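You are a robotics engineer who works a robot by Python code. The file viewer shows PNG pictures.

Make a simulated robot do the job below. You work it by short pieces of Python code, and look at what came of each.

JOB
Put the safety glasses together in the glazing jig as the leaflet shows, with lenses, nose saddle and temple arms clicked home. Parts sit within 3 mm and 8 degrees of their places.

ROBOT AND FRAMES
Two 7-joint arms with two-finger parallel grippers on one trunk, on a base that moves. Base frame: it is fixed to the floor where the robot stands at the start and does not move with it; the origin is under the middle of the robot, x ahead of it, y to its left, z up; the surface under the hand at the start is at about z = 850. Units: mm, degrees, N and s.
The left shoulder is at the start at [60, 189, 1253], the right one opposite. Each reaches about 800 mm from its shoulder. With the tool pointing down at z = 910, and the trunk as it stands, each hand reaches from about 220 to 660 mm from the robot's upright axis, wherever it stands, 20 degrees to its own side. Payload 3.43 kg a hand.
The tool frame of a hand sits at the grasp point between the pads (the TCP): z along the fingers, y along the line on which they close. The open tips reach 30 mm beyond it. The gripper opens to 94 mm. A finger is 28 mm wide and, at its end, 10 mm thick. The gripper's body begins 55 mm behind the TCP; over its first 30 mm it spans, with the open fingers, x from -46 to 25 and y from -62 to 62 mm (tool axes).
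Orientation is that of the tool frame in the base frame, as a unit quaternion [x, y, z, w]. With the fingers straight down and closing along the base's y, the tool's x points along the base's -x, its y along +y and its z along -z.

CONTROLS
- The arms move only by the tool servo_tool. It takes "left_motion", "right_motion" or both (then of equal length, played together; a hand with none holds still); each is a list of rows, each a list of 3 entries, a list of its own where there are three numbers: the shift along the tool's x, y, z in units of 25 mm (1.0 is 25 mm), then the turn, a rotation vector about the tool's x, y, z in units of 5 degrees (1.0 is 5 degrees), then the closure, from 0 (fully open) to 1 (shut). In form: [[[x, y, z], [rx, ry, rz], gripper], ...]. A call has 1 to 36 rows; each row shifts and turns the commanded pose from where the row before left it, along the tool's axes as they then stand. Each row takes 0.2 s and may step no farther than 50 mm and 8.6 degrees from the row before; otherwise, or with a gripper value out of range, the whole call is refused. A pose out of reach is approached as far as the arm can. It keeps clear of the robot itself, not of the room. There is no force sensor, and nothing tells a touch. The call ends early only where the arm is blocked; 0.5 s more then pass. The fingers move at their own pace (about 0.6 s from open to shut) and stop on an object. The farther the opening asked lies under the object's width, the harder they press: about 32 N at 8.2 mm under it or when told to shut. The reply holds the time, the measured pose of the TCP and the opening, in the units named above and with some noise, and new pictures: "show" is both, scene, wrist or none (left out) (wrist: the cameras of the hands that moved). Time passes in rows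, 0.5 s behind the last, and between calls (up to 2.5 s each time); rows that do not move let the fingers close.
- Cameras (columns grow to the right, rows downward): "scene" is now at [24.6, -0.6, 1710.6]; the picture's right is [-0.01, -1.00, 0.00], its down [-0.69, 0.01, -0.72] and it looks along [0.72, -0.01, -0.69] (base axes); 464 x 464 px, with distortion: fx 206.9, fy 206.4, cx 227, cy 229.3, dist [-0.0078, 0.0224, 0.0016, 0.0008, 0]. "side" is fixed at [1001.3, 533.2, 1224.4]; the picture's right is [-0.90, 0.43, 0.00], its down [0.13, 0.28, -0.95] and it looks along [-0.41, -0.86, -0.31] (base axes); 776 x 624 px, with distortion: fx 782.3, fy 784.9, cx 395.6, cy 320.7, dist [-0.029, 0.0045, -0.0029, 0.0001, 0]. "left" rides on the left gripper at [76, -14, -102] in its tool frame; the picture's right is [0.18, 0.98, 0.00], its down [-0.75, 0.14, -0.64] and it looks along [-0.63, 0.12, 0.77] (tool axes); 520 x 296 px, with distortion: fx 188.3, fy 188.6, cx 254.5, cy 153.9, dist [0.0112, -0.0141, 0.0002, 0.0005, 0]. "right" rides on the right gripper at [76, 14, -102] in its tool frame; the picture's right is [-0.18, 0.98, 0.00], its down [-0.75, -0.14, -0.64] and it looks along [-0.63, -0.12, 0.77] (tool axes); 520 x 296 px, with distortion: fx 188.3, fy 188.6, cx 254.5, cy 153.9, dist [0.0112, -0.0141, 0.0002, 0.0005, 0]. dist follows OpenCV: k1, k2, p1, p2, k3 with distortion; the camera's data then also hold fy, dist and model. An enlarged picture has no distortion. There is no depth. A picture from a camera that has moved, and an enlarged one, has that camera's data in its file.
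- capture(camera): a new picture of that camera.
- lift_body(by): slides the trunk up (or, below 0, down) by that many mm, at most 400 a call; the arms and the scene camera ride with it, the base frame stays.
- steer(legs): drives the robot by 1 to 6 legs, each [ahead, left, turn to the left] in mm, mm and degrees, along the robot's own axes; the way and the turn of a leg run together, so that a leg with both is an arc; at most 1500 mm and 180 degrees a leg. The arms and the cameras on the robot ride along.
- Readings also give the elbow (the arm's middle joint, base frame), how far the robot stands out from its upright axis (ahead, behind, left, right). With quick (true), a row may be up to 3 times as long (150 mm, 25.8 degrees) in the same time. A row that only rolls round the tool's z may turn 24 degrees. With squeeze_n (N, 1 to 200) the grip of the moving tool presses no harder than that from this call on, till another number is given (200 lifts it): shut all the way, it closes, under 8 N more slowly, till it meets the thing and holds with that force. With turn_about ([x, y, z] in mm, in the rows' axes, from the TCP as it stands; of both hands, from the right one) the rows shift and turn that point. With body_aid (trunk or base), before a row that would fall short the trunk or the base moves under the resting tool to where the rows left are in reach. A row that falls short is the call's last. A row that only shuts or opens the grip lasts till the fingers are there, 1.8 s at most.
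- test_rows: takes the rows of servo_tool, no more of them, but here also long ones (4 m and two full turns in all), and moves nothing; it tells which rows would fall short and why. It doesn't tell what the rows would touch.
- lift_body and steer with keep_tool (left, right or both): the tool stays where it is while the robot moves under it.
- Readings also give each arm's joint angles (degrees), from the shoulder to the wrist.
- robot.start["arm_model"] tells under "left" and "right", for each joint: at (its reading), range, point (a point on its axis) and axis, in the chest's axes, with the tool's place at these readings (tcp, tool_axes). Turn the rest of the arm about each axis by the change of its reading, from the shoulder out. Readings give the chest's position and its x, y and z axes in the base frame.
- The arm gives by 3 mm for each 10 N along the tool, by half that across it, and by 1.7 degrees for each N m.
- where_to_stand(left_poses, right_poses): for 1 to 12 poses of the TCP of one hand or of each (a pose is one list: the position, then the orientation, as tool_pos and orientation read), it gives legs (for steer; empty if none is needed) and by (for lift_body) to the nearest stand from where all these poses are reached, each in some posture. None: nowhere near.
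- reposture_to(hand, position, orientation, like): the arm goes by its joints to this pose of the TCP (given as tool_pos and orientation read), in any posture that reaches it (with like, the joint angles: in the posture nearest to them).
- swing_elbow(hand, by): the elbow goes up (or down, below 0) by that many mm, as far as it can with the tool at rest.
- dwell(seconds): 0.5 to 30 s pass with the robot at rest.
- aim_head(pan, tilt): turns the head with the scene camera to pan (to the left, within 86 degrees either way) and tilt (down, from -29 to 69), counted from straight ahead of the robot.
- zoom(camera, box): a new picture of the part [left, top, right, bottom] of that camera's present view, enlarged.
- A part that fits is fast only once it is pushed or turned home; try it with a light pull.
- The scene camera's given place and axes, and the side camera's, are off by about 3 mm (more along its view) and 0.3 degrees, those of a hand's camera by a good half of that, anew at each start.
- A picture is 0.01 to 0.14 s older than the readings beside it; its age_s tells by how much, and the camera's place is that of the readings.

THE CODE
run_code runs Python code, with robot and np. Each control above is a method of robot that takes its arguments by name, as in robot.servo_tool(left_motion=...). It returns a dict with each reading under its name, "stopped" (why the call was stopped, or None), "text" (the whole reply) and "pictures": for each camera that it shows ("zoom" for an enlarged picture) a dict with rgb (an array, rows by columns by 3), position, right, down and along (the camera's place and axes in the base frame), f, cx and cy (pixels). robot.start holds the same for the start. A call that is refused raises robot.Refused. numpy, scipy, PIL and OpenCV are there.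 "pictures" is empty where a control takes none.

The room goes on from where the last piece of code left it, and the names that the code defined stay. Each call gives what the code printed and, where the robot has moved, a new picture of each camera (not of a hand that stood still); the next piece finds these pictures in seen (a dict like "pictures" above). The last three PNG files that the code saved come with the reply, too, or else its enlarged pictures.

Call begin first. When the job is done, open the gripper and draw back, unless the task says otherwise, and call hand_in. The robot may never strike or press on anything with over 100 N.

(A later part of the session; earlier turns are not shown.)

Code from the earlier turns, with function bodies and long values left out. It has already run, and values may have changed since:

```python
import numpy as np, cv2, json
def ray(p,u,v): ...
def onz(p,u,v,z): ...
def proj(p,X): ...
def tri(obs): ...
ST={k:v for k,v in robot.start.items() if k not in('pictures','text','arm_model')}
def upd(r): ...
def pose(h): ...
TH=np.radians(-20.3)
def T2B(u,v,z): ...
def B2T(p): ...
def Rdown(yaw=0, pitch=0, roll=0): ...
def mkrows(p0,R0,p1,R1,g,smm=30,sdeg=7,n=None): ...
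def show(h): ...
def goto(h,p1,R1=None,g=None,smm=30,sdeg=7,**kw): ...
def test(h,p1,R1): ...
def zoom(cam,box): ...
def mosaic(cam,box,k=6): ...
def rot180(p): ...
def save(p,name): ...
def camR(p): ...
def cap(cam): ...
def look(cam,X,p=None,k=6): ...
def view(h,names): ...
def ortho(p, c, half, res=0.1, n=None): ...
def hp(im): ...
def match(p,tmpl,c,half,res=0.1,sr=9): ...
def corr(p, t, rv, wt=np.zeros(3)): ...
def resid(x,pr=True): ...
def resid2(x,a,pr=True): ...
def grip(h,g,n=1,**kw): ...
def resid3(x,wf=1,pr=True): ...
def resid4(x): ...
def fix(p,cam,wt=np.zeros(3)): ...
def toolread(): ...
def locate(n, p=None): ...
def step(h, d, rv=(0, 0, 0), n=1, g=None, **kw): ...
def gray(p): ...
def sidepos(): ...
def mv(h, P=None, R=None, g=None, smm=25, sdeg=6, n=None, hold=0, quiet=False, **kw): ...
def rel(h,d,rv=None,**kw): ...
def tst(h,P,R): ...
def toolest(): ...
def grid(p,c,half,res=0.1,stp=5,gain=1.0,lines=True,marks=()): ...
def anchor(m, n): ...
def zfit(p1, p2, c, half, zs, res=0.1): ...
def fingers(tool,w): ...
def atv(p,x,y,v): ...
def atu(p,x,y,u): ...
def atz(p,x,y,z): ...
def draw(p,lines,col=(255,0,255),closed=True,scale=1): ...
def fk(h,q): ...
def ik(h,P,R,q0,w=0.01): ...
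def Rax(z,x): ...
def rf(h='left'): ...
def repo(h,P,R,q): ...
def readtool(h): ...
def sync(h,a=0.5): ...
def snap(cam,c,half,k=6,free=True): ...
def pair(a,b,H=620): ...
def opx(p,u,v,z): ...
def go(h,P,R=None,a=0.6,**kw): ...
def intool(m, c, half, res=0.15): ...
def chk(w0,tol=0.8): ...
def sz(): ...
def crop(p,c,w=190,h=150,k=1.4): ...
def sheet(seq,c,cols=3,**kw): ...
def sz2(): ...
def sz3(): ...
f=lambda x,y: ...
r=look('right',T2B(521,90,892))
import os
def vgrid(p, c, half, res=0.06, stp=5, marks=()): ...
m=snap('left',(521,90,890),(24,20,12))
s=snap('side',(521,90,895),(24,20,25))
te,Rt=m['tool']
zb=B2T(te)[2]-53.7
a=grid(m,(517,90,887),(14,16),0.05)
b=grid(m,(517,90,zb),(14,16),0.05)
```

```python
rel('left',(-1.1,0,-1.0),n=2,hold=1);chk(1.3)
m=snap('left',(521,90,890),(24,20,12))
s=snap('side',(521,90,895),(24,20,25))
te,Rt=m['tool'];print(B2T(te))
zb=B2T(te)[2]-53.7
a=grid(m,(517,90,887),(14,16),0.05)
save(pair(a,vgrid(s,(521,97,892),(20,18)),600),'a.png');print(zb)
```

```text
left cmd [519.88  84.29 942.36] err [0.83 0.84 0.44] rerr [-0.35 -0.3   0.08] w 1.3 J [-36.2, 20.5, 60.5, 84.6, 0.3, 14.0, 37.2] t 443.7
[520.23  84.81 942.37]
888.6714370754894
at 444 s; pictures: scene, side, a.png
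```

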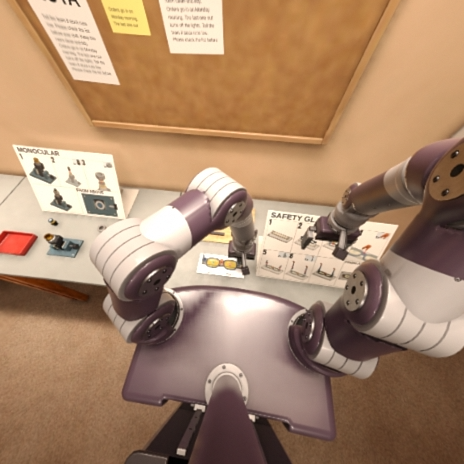

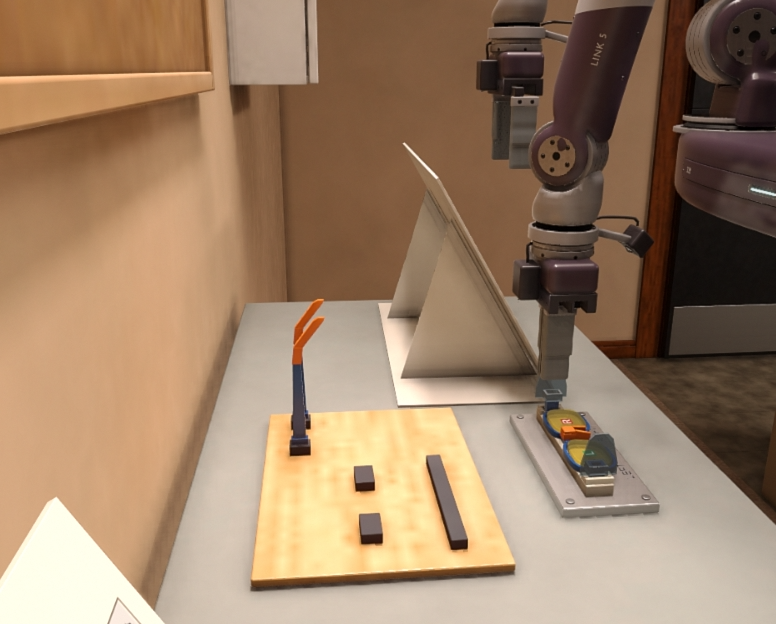

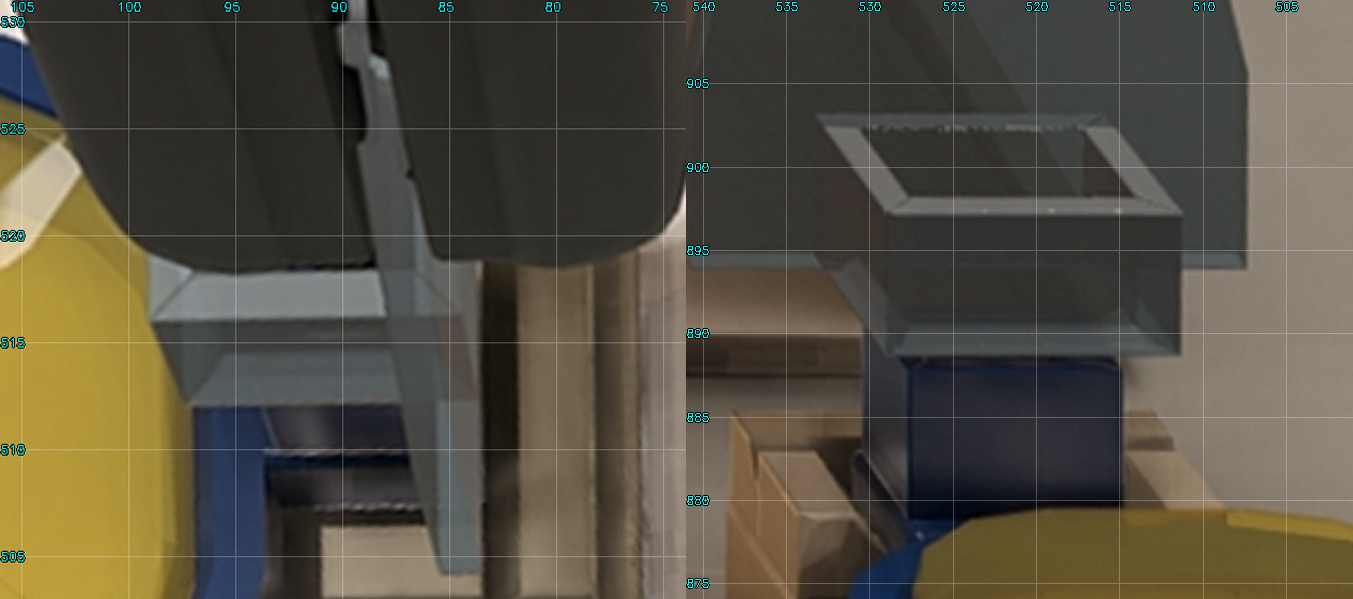

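```python
seq=[]
rel('left',(0.3,0,-2.5),n=2,hold=1);seq.append(sz())
rel('left',(0,0,-2.5),n=2,hold=1);seq.append(sz())
save(np.hstack([vgrid(q,(521,97,892),(20,20)) for q in seq]),'a.png')
```

```text
left cmd [520.18  84.29 939.86] err [ 2.04 -0.09  1.84] rerr [-0.35 -0.3   0.19] w 1.3 J [-36.2, 20.8, 60.6, 84.4, 0.3, 13.8, 37.2] t 444.4
left cmd [520.18  84.29 937.36] err [0.18 1.78 1.14] rerr [-0.24 -0.28  0.19] w 1.3 J [-36.2, 21.2, 60.7, 84.1, 0.3, 13.6, 37.2] t 445.1
at 445 s; pictures: scene, left, side, a.png
```

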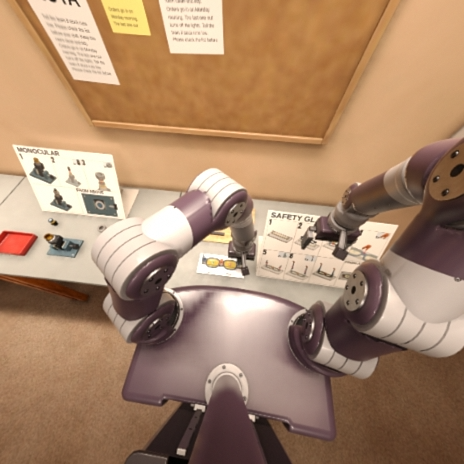

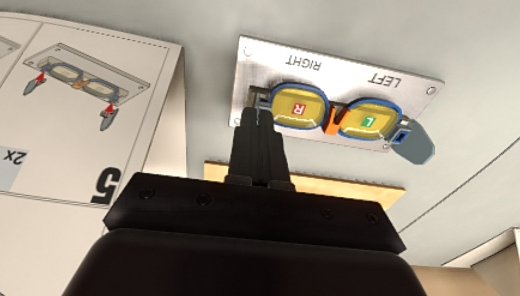

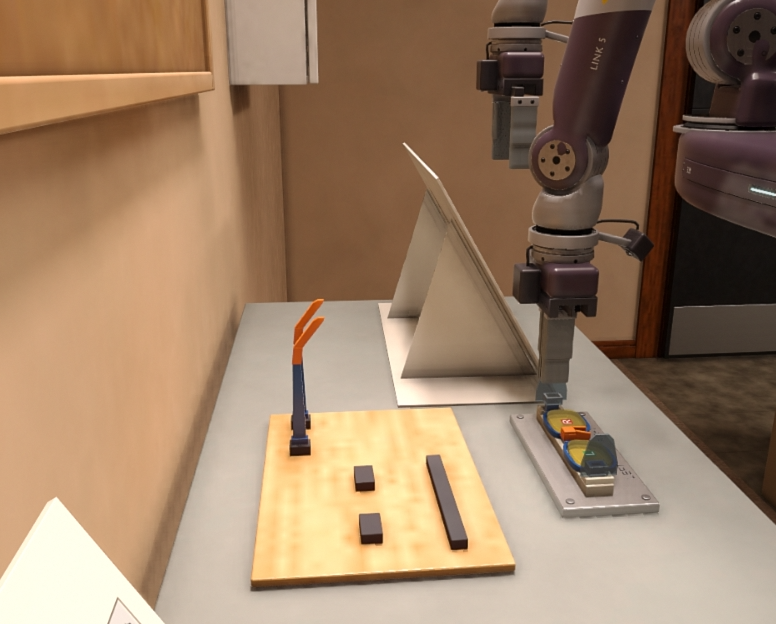

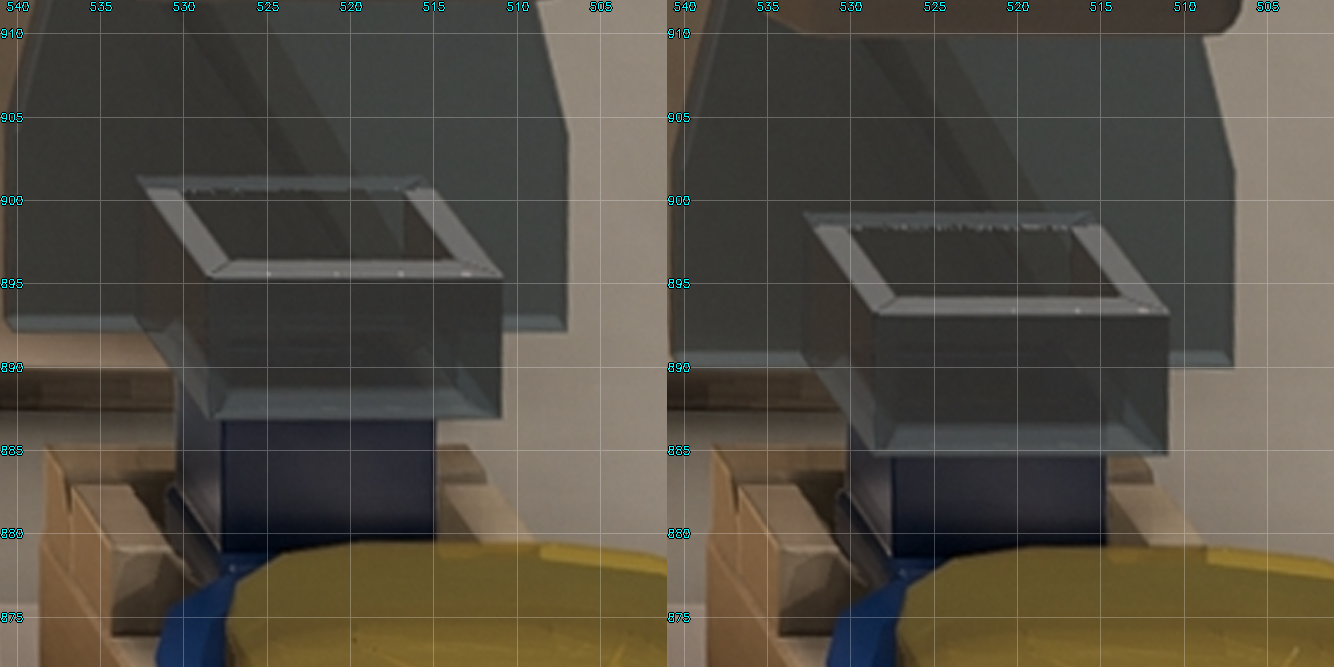

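```python
seq=[]
rel('left',(0.5,0,-3),n=2,hold=1);seq.append(sz())
rel('left',(0,0,-3),n=2,hold=1);seq.append(sz())
save(np.hstack([vgrid(q,(521,97,892),(20,20)) for q in seq]),'a.png')
```

```text
left cmd [520.68  84.29 934.36] err [0.97 0.02 0.94] rerr [-0.26 -0.17  0.19] w 1.3 J [-36.2, 22.2, 60.6, 83.3, 0.5, 13.6, 37.0] t 445.8
left cmd [520.68  84.29 931.36] err [ 0.66  0.86 -0.16] rerr [-0.35 -0.3   0.19] w 1.3 J [-36.1, 22.8, 60.8, 82.9, 0.6, 13.1, 36.8] t 446.7
at 447 s; pictures: scene, left, side, a.png
```

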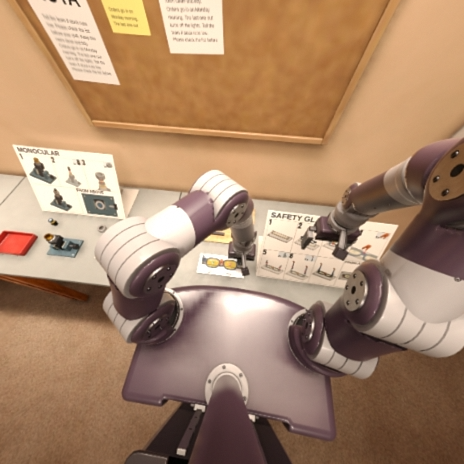

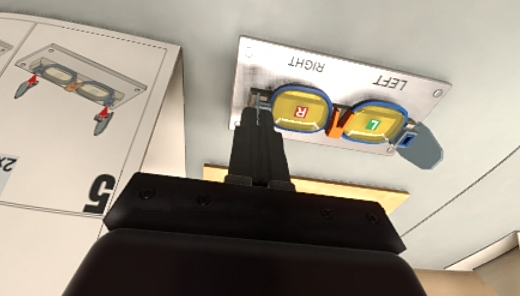

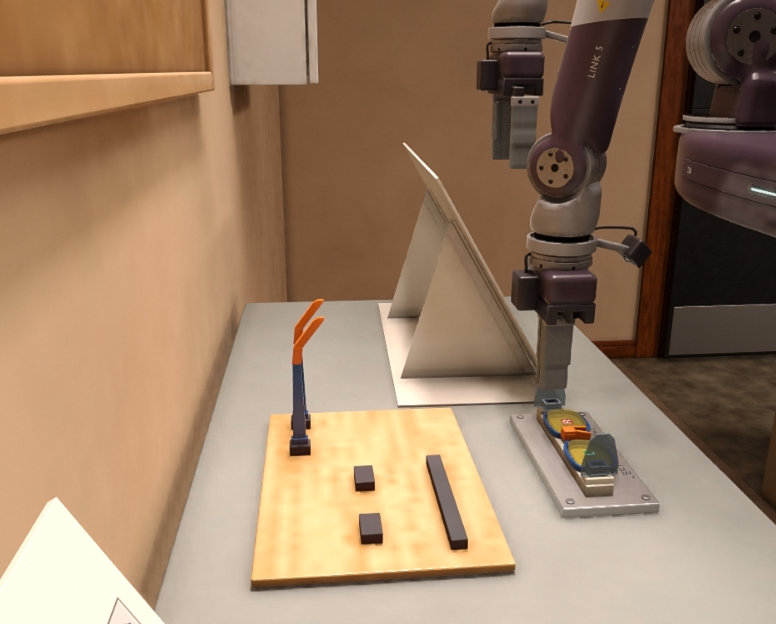

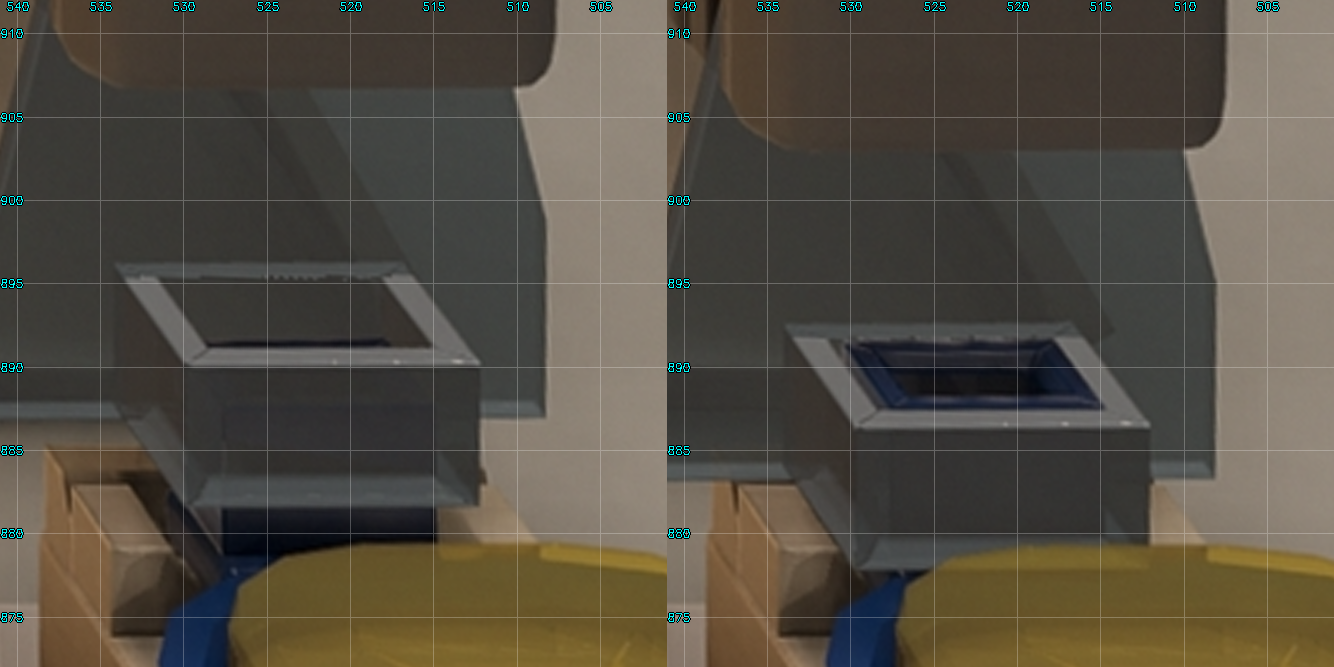

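```python
seq=[]
rel('left',(0,0,-1.8),n=2,hold=1);seq.append(sz())
rel('left',(0,0,1.2),n=1)
grip('left',1-12/94,2,squeeze_n=200);print(ST['left_width'])
rel('left',(0,0,30),n=3,hold=1);seq.append(sz())
save(np.hstack([vgrid(q,(521,97,897),(22,26)) for q in seq]),'a.png')
sJ2=snap('side',(518,161,892),(28,84,30));save(sJ2,'b.png')
```

```text
left cmd [520.68  84.29 929.56] err [0.73 0.68 1.54] rerr [-0.26 -0.17  0.08] w 1.3 J [-36.2, 23.1, 60.6, 82.7, 0.4, 13.4, 37.0] t 447.3
left cmd [520.68  84.29 930.76] err [ 0.71 -0.72 -0.16] rerr [-0.26 -0.17  0.08] w 1.3 J [-36.3, 22.9, 60.6, 82.8, 0.2, 13.4, 37.3] t 447.8
11.8
left cmd [520.68  84.29 960.76] err [ 1.94 -0.58  0.94] rerr [-0.17 -0.04  0.08] w 11.8 J [-36.2, 17.7, 59.2, 86.6, 0.3, 16.4, 37.2] t 449.6
at 450 s; pictures: scene, left, side, a.png, b.png
```

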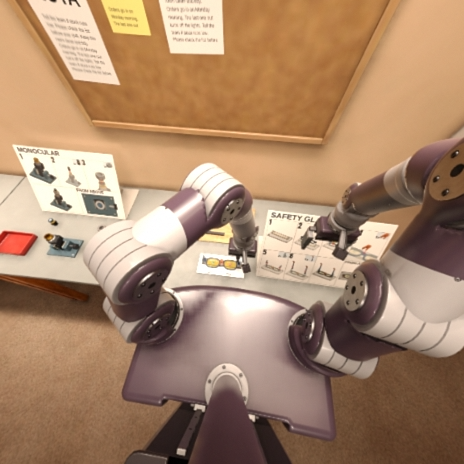

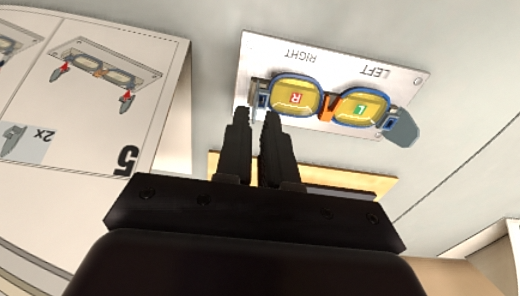

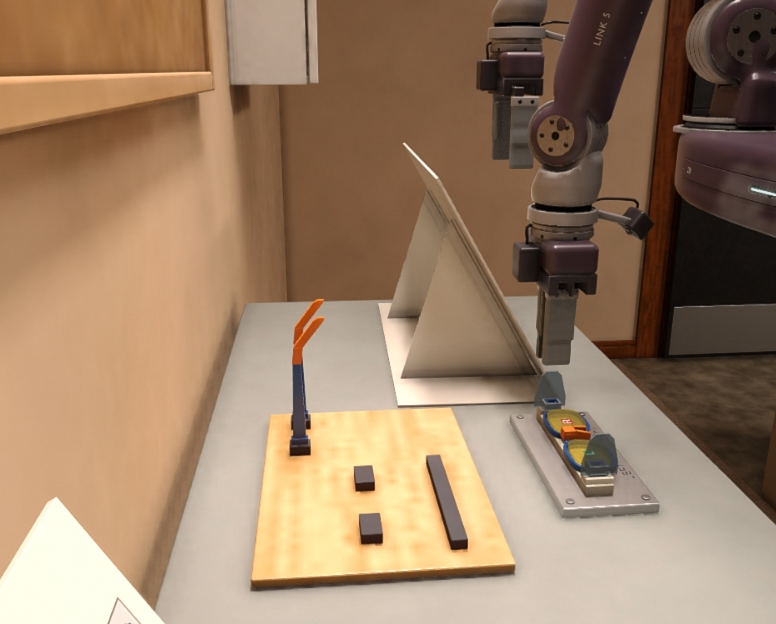

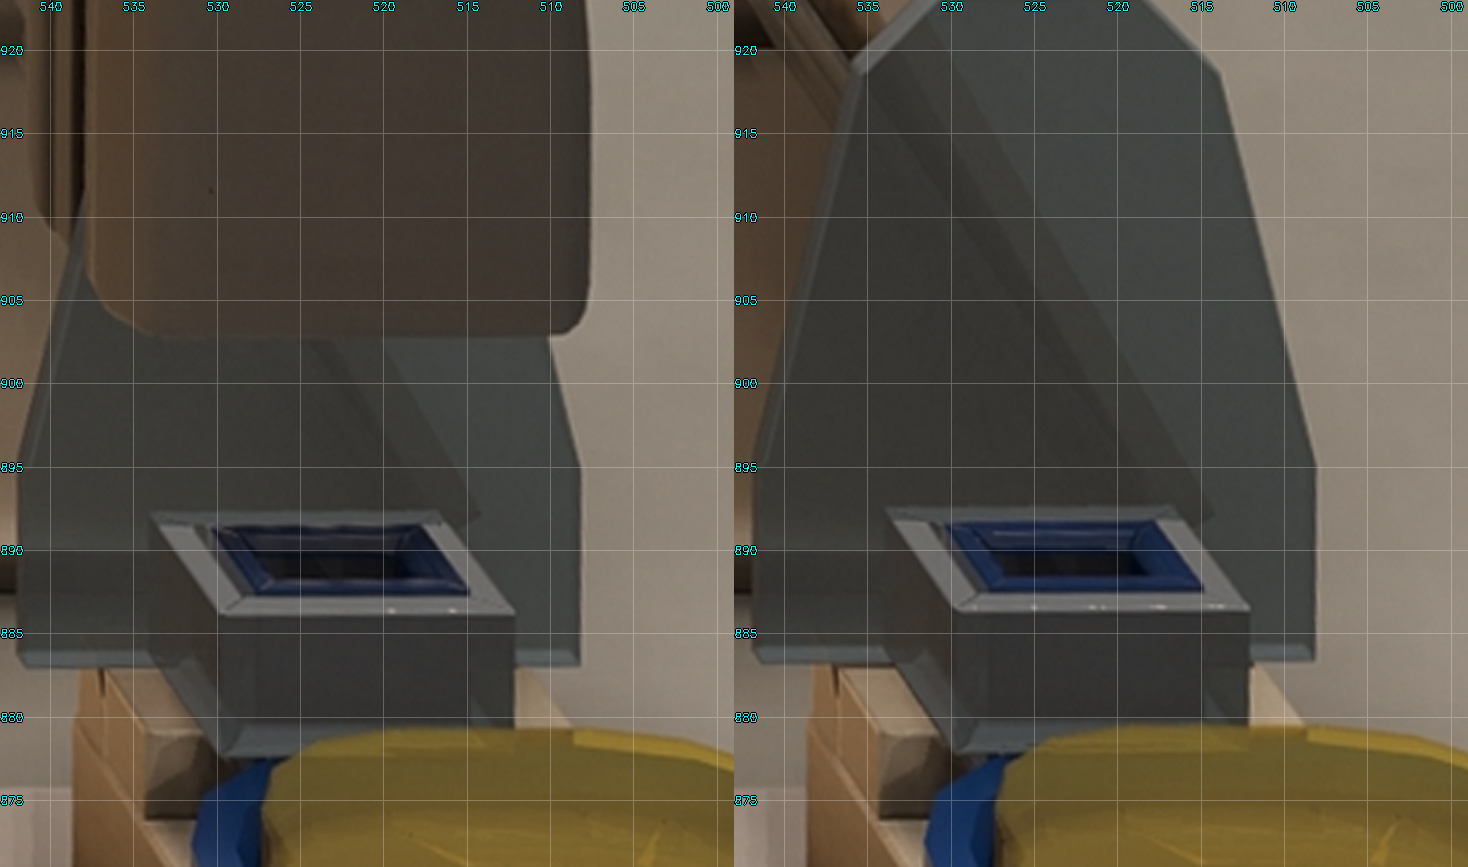

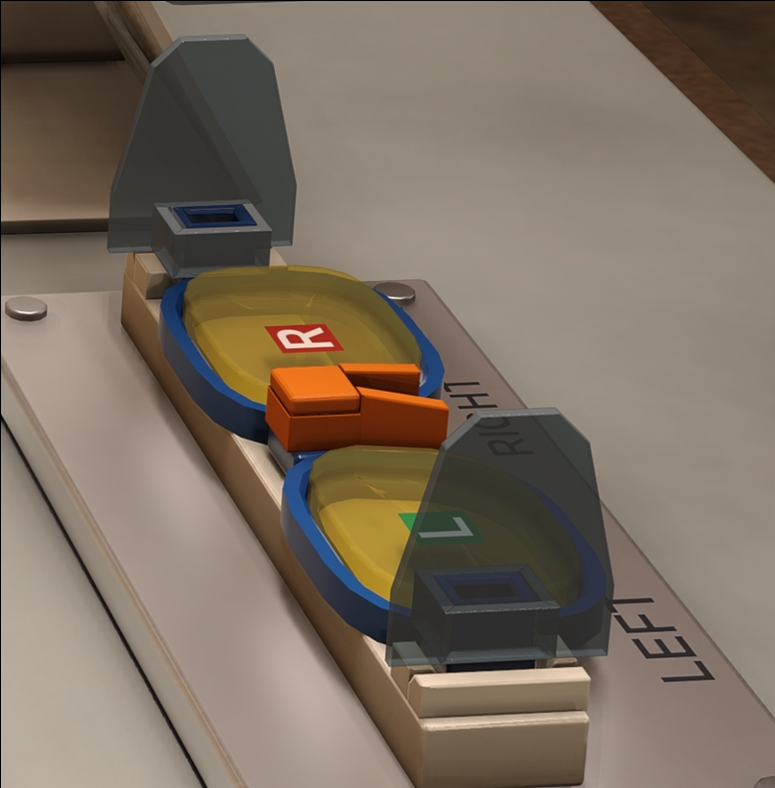

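```python
m=snap('left',(521,90,887),(20,20,8))
save(grid(m,(520,90,887),(16,16),0.05),'a.png')
s=snap('side',(778,105,930),(25,40,75))
save(s,'b.png');print(s['rgb'].shape)
r=cap('right');save(cv2.resize(r['rgb'],None,fx=2,fy=2,interpolation=cv2.INTER_CUBIC),'c.png')
```

```text
(1019, 775, 3)
at 450 s; pictures: a.png, b.png, c.png
```

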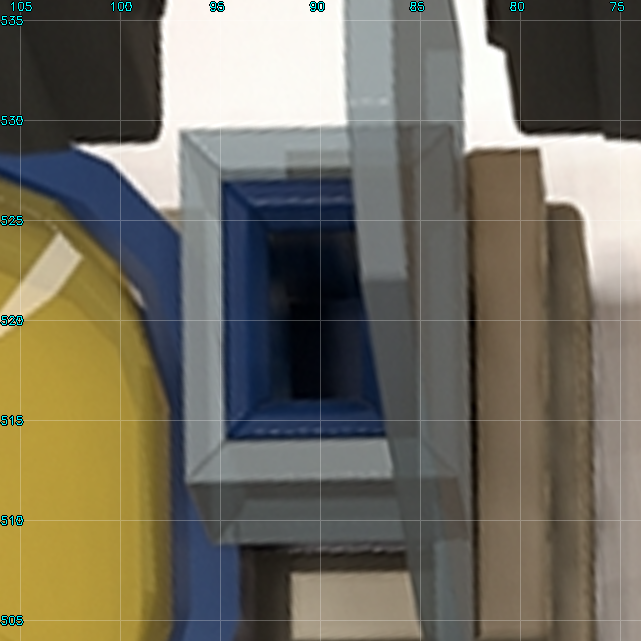

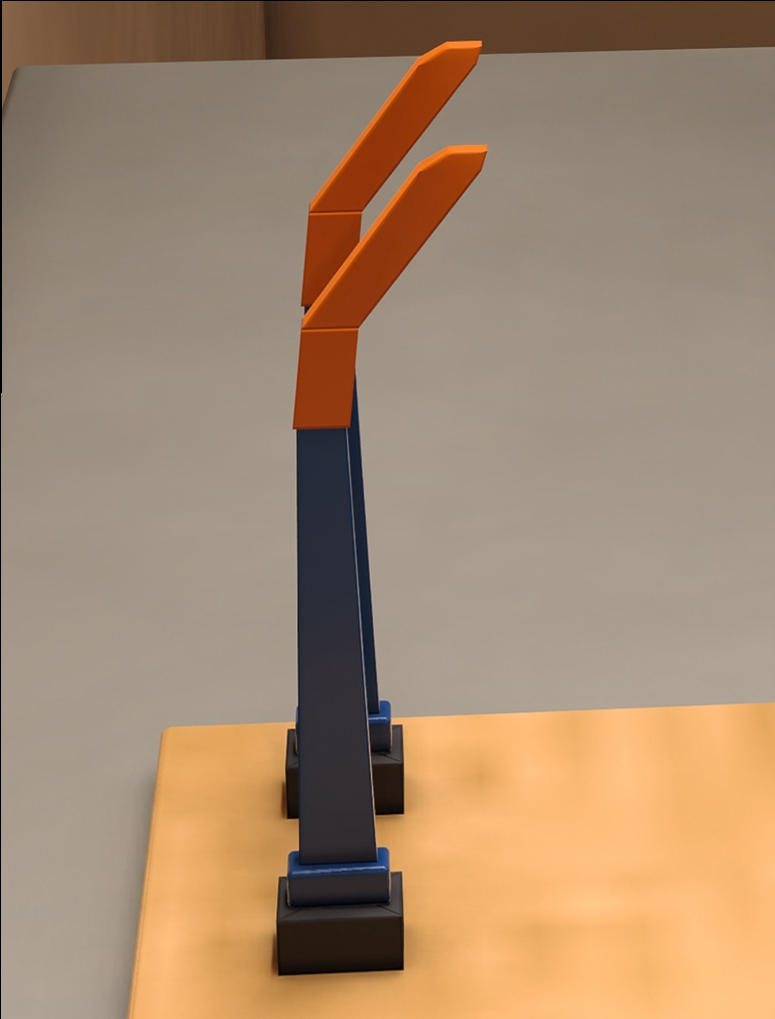

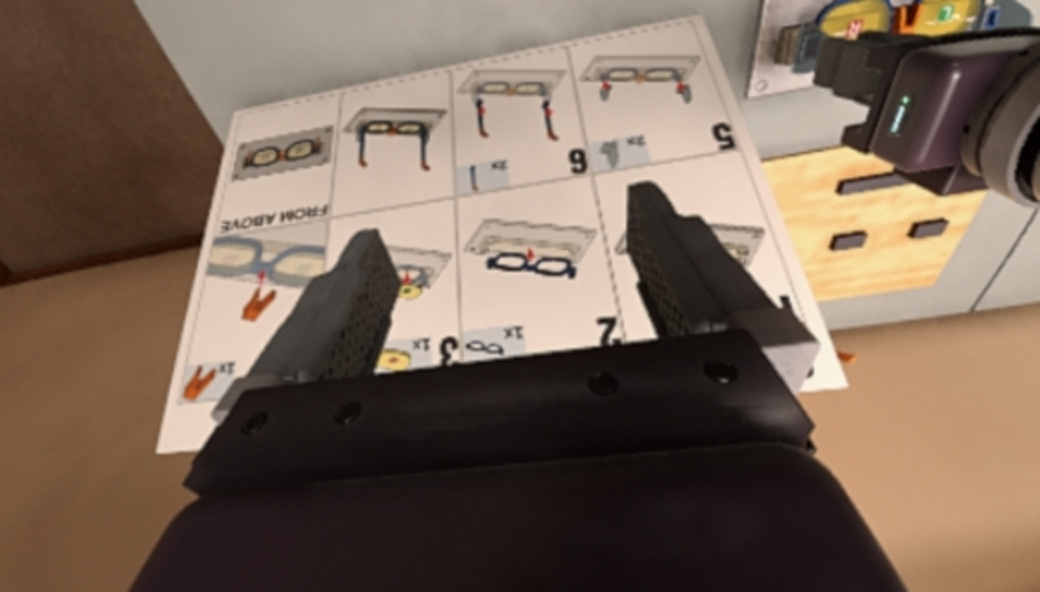

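```python
ims=[]
for box in ([110,50,196,99],[155,42,241,91],[215,28,301,77]):
    z=zoom('right',box);ims.append(z['rgb'][::-1,::-1])
save(np.vstack([np.hstack(ims[:2]),np.hstack([ims[2],ims[2]*0])]),'a.png')
save(np.hstack([vgrid(s,(778,136,935),(30,78),0.16),vgrid(s,(778,77,935),(30,78),0.16)]),'b.png')
```

```text
at 450 s; pictures: a.png, b.png
```

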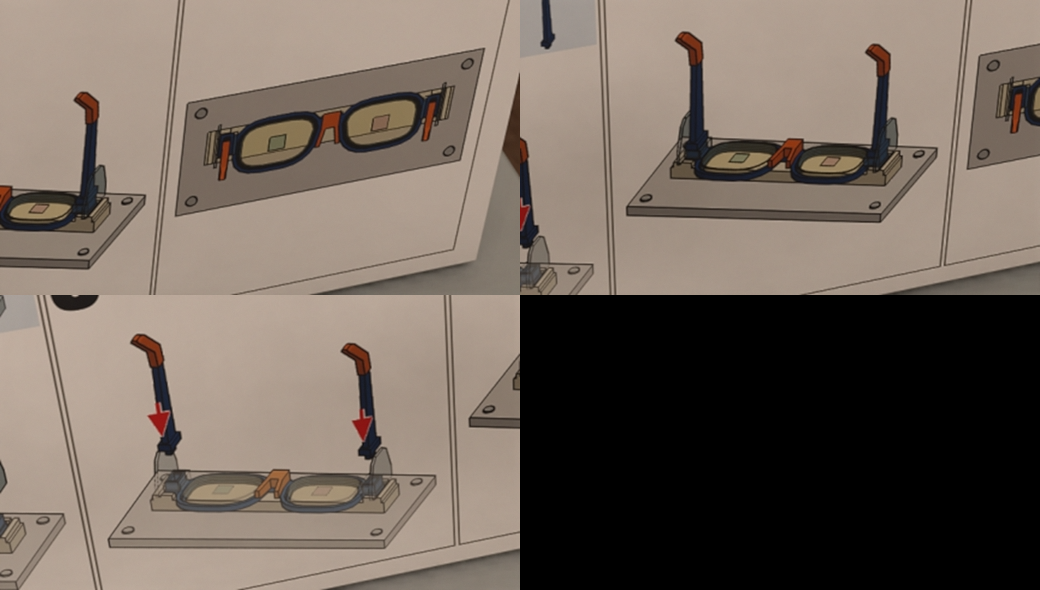

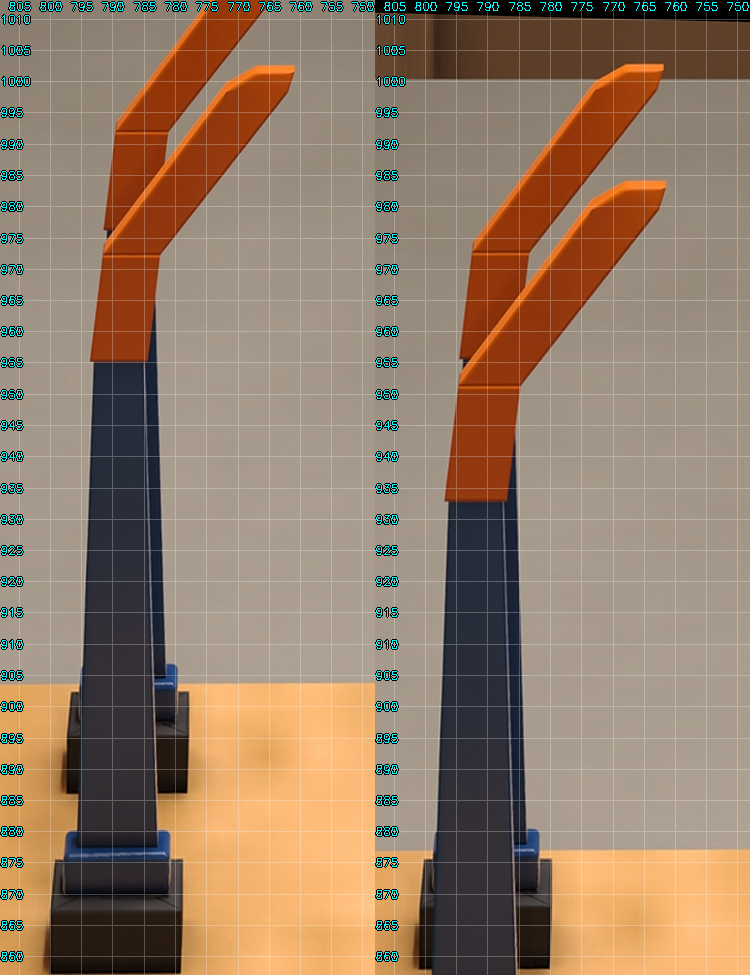

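```python
mv('left',(540,90,1050),Rdown(0.75,0),g=1-24/94)
tst('left',(787,134,1050),Rdown(0.75,0))
go('left',(787,134,1048),Rdown(0.75,0),hold=1)
m=snap('left',(780,105,930),(25,45,75))
save(m,'a.png');print(m['rgb'].shape)
a=grid(m,(789,105,877),(18,45),0.07)
save(a,'b.png')
a=grid(m,(770,105,1001),(18,45),0.07,marks=fingers(m['tool'],24))
save(a,'c.png')
```

```text
left cmd [ 540.   90. 1050.] err [-1.9   0.29 -1.  ] rerr [-0.13  0.09  0.21] w 23.8 J [-33.6, 6.3, 51.9, 92.7, 0.2, 28.9, 34.7] t 450.9
every row is in reach
left to [ 787.  134. 1048.] err [-1.91  1.15  1.98] rerr [-0.02 -0.07  0.06] w 23.8 J [-14.8, 62.1, 0.5, 62.1, 0.0, 55.1, 15.9] t 453.7
(640, 729, 3)
at 454 s; pictures: scene, left, side, a.png, b.png, c.png
```

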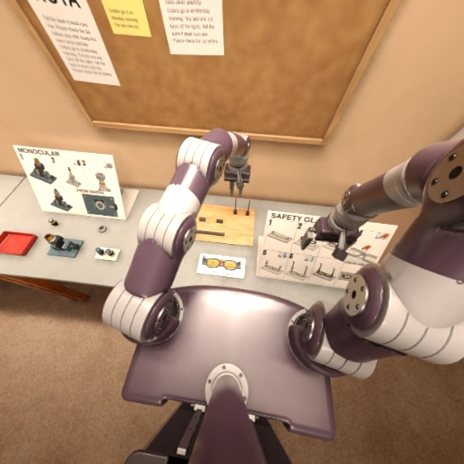

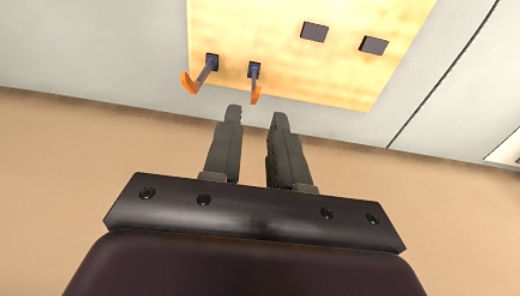

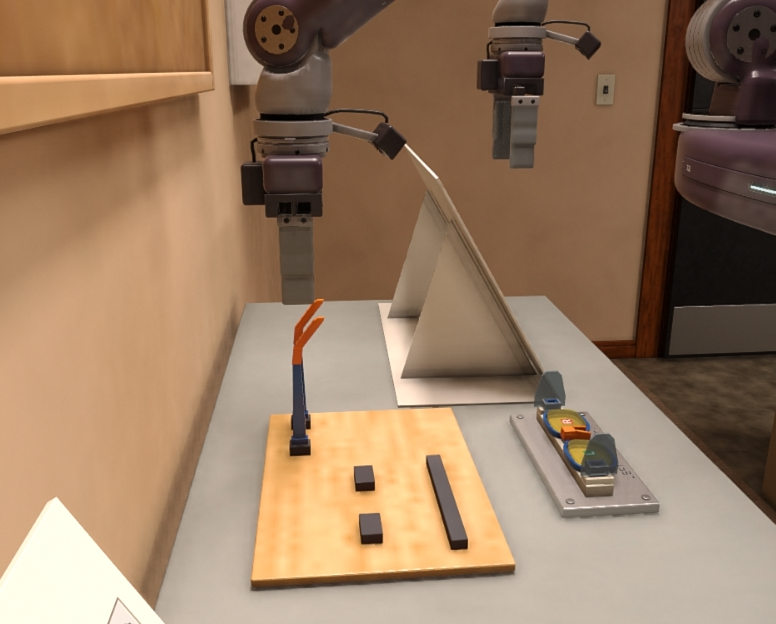

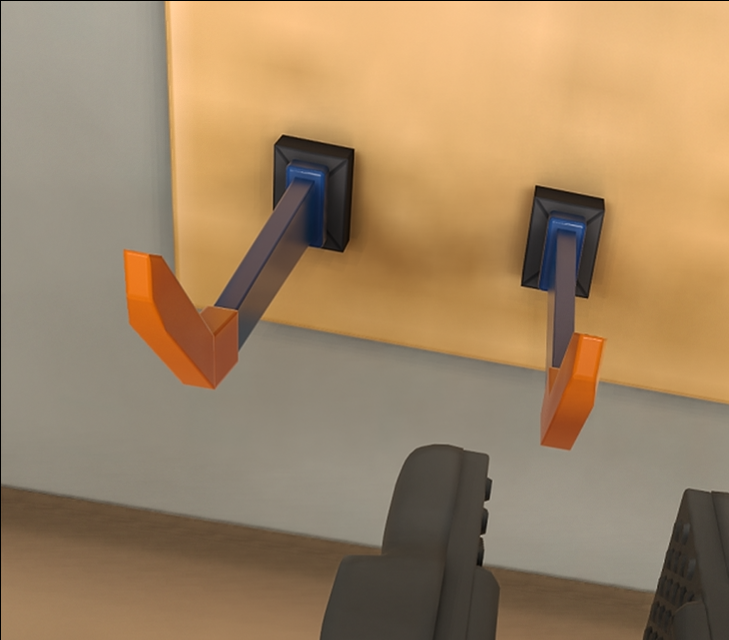

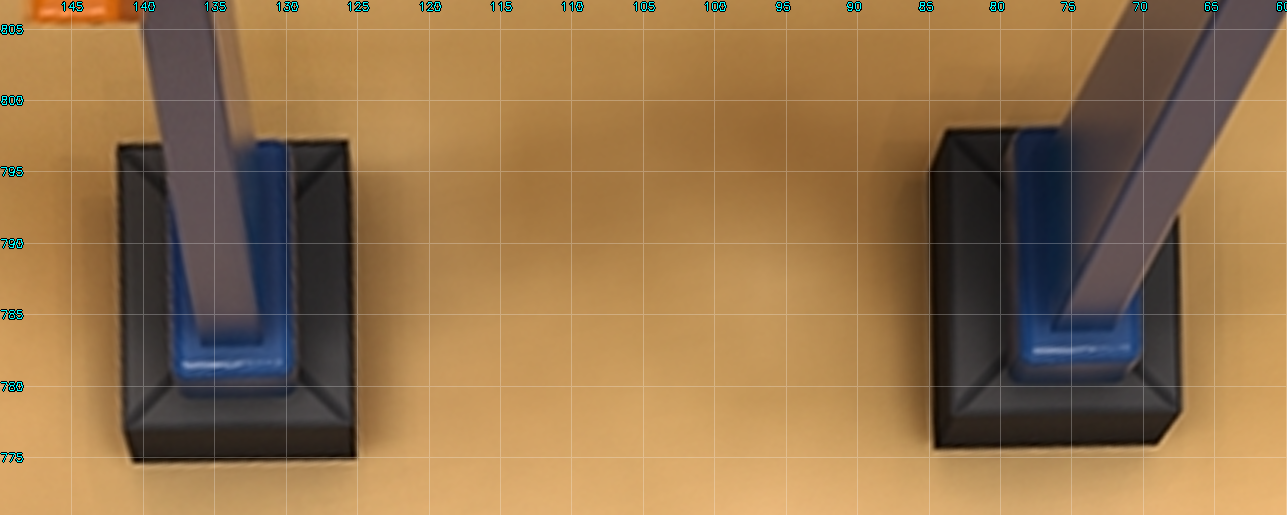

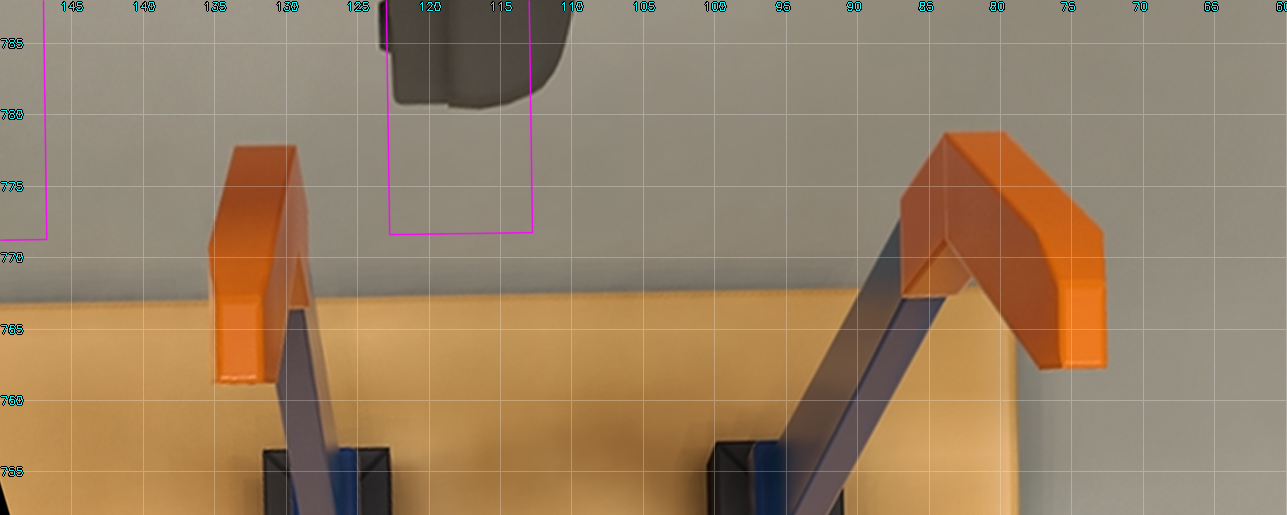

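```python
go('left',(787,133.7,1015),Rdown(0.8,0),smm=12,hold=1)
go('left',(787,133.7,968),Rdown(0.8,0),smm=12,hold=1)
m=snap('left',(785,134,930),(25,22,65))
s=snap('side',(785,134,945),(25,22,75))
te=B2T(m['tool'][0]);print(te)
save(pair(m,s,800),'a.png')
save(np.hstack([grid(m,(785,134,te[2]-30),(18,22),0.07,marks=fingers(m['tool'],24)),grid(m,(785,134,877),(18,22),0.07)]),'b.png')
```

```text
left to [ 787.   133.7 1015. ] err [ 1.02 -1.16 -1.07] rerr [-0.06 -0.08 -0.03] w 23.8 J [-15.0, 66.4, 1.4, 59.4, 0.0, 52.6, 16.1] t 454.9
left to [787.  133.7 968. ] err [ 1.68 -1.69 -0.09] rerr [ 0.   -0.03  0.05] w 23.8 J [-15.0, 72.2, 2.2, 55.7, 0.0, 49.6, 16.1] t 456.2
[788.41 132.28 967.92]
at 456 s; pictures: scene, left, side, a.png, b.png
```

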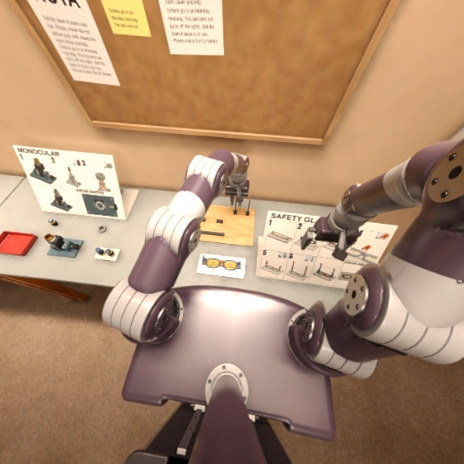

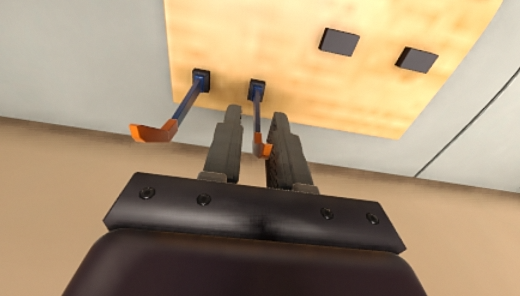

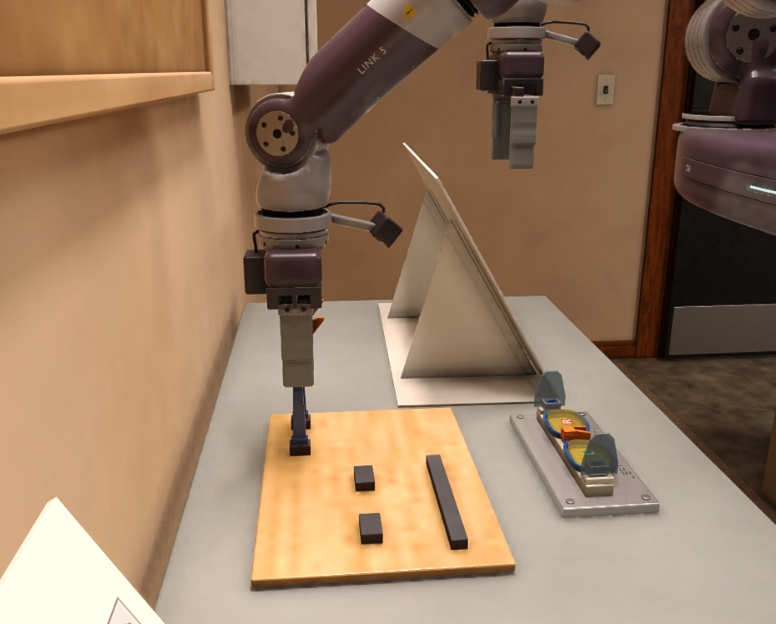

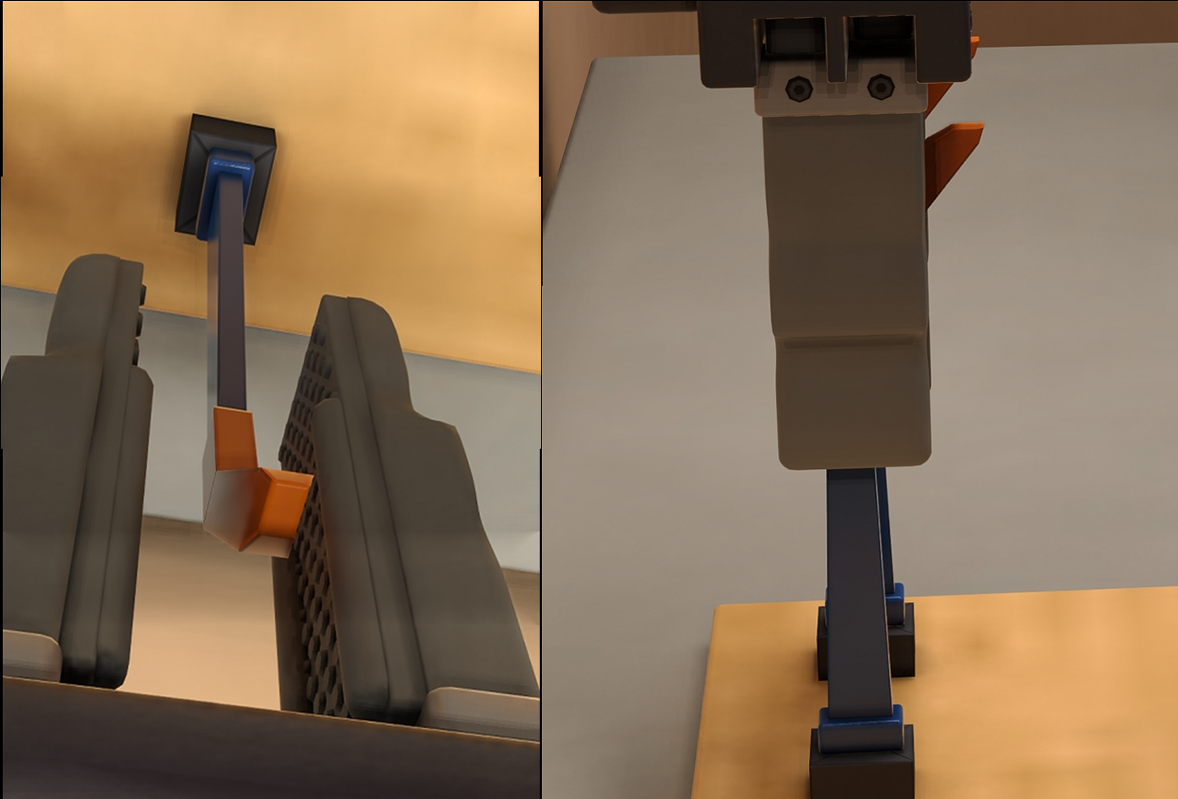

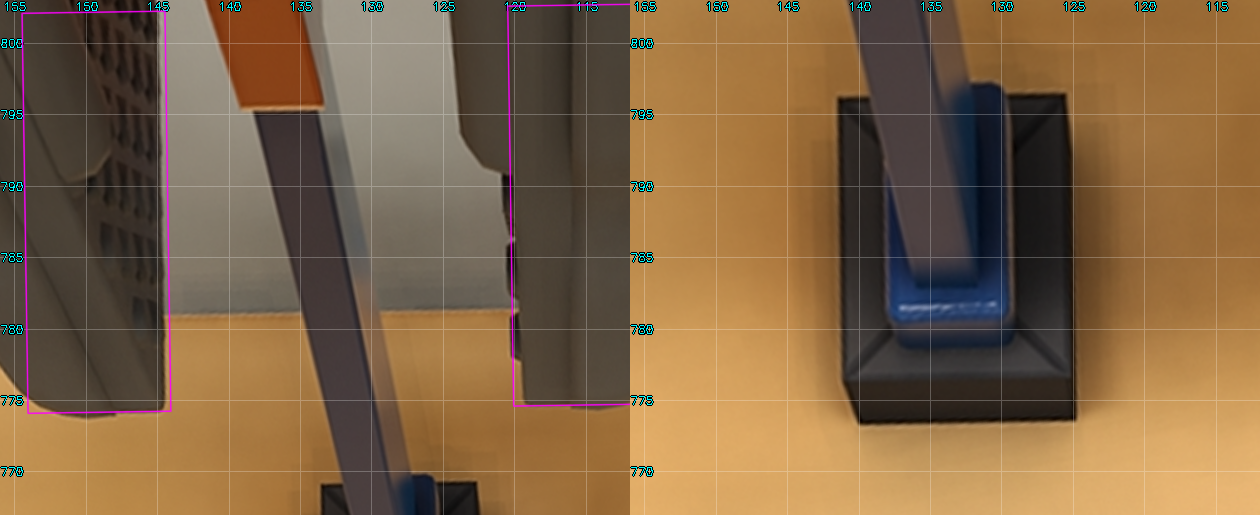

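```python
rel('left',(0,1.3,0),n=2,g=1-12/94,hold=2)
m=snap('left',(785,134,930),(25,22,65))
te=B2T(m['tool'][0]);print(te)
save(pair(m,grid(m,(785,134,te[2]-30),(18,22),0.07,marks=fingers(m['tool'],12)),700),'a.png')
```

```text
left cmd [788.01 133.99 967.94] err [-1.26  0.09 -0.24] rerr [ 0.02 -0.09 -0.1 ] w 11.8 J [-14.8, 72.1, 2.3, 55.9, 0.0, 49.5, 16.0] t 457.4
[787.64 133.93 967.67]
at 457 s; pictures: scene, left, side, a.png
```

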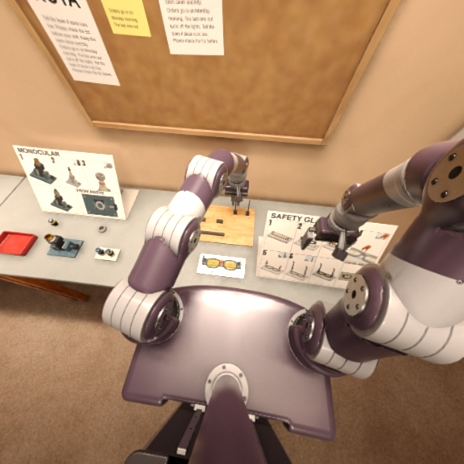

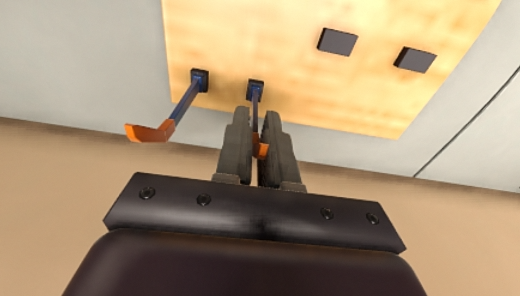

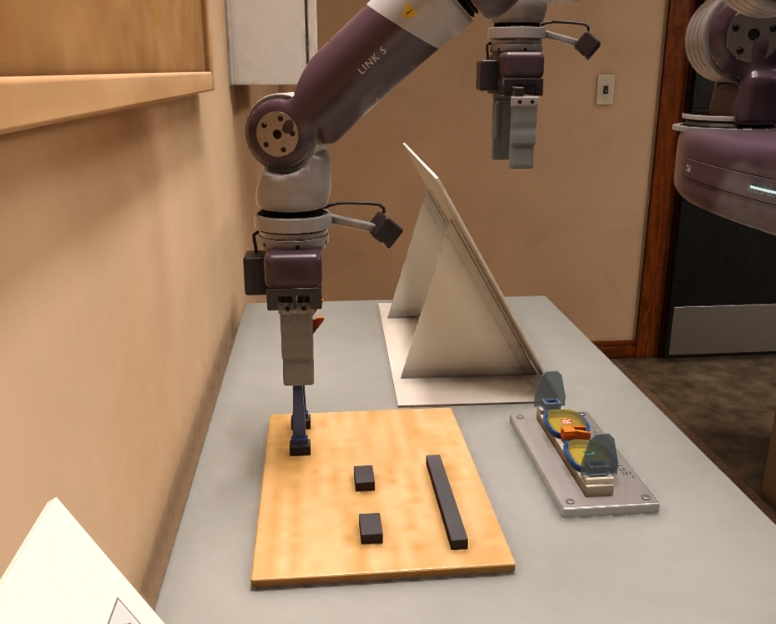

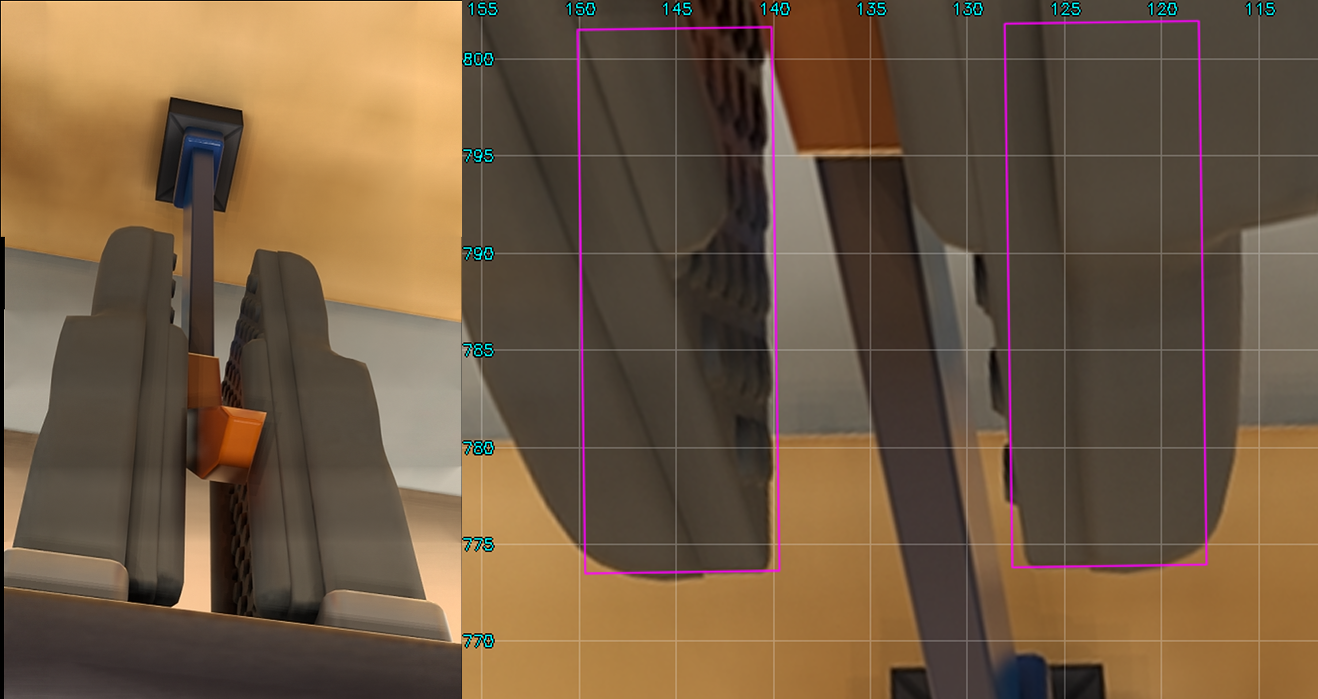

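```python
grip('left',1-8/94,2);print(ST['left_width'])
grip('left',1.0,1,squeeze_n=30);print(ST['left_width'])
w0=ST['left_width']
zz=lambda: snap('side',(789,134,890),(22,10,30))
seq=[zz()]
rel('left',(0,0,4),n=2,hold=1);seq.append(zz())
save(np.hstack([vgrid(q,(789,138,888),(20,30),0.08) for q in seq]),'a.png')
m=snap('left',(785,134,930),(25,22,65));save(m,'b.png')
```

```text
9.2
8.0
left cmd [788.01 133.99 971.94] err [ 0.73  1.04 -0.14] rerr [ 0.02 -0.09  0.02] w 8.0 J [-14.8, 71.5, 2.4, 56.3, 0.0, 49.7, 15.9] t 459.4
at 459 s; pictures: scene, left, side, a.png, b.png
```

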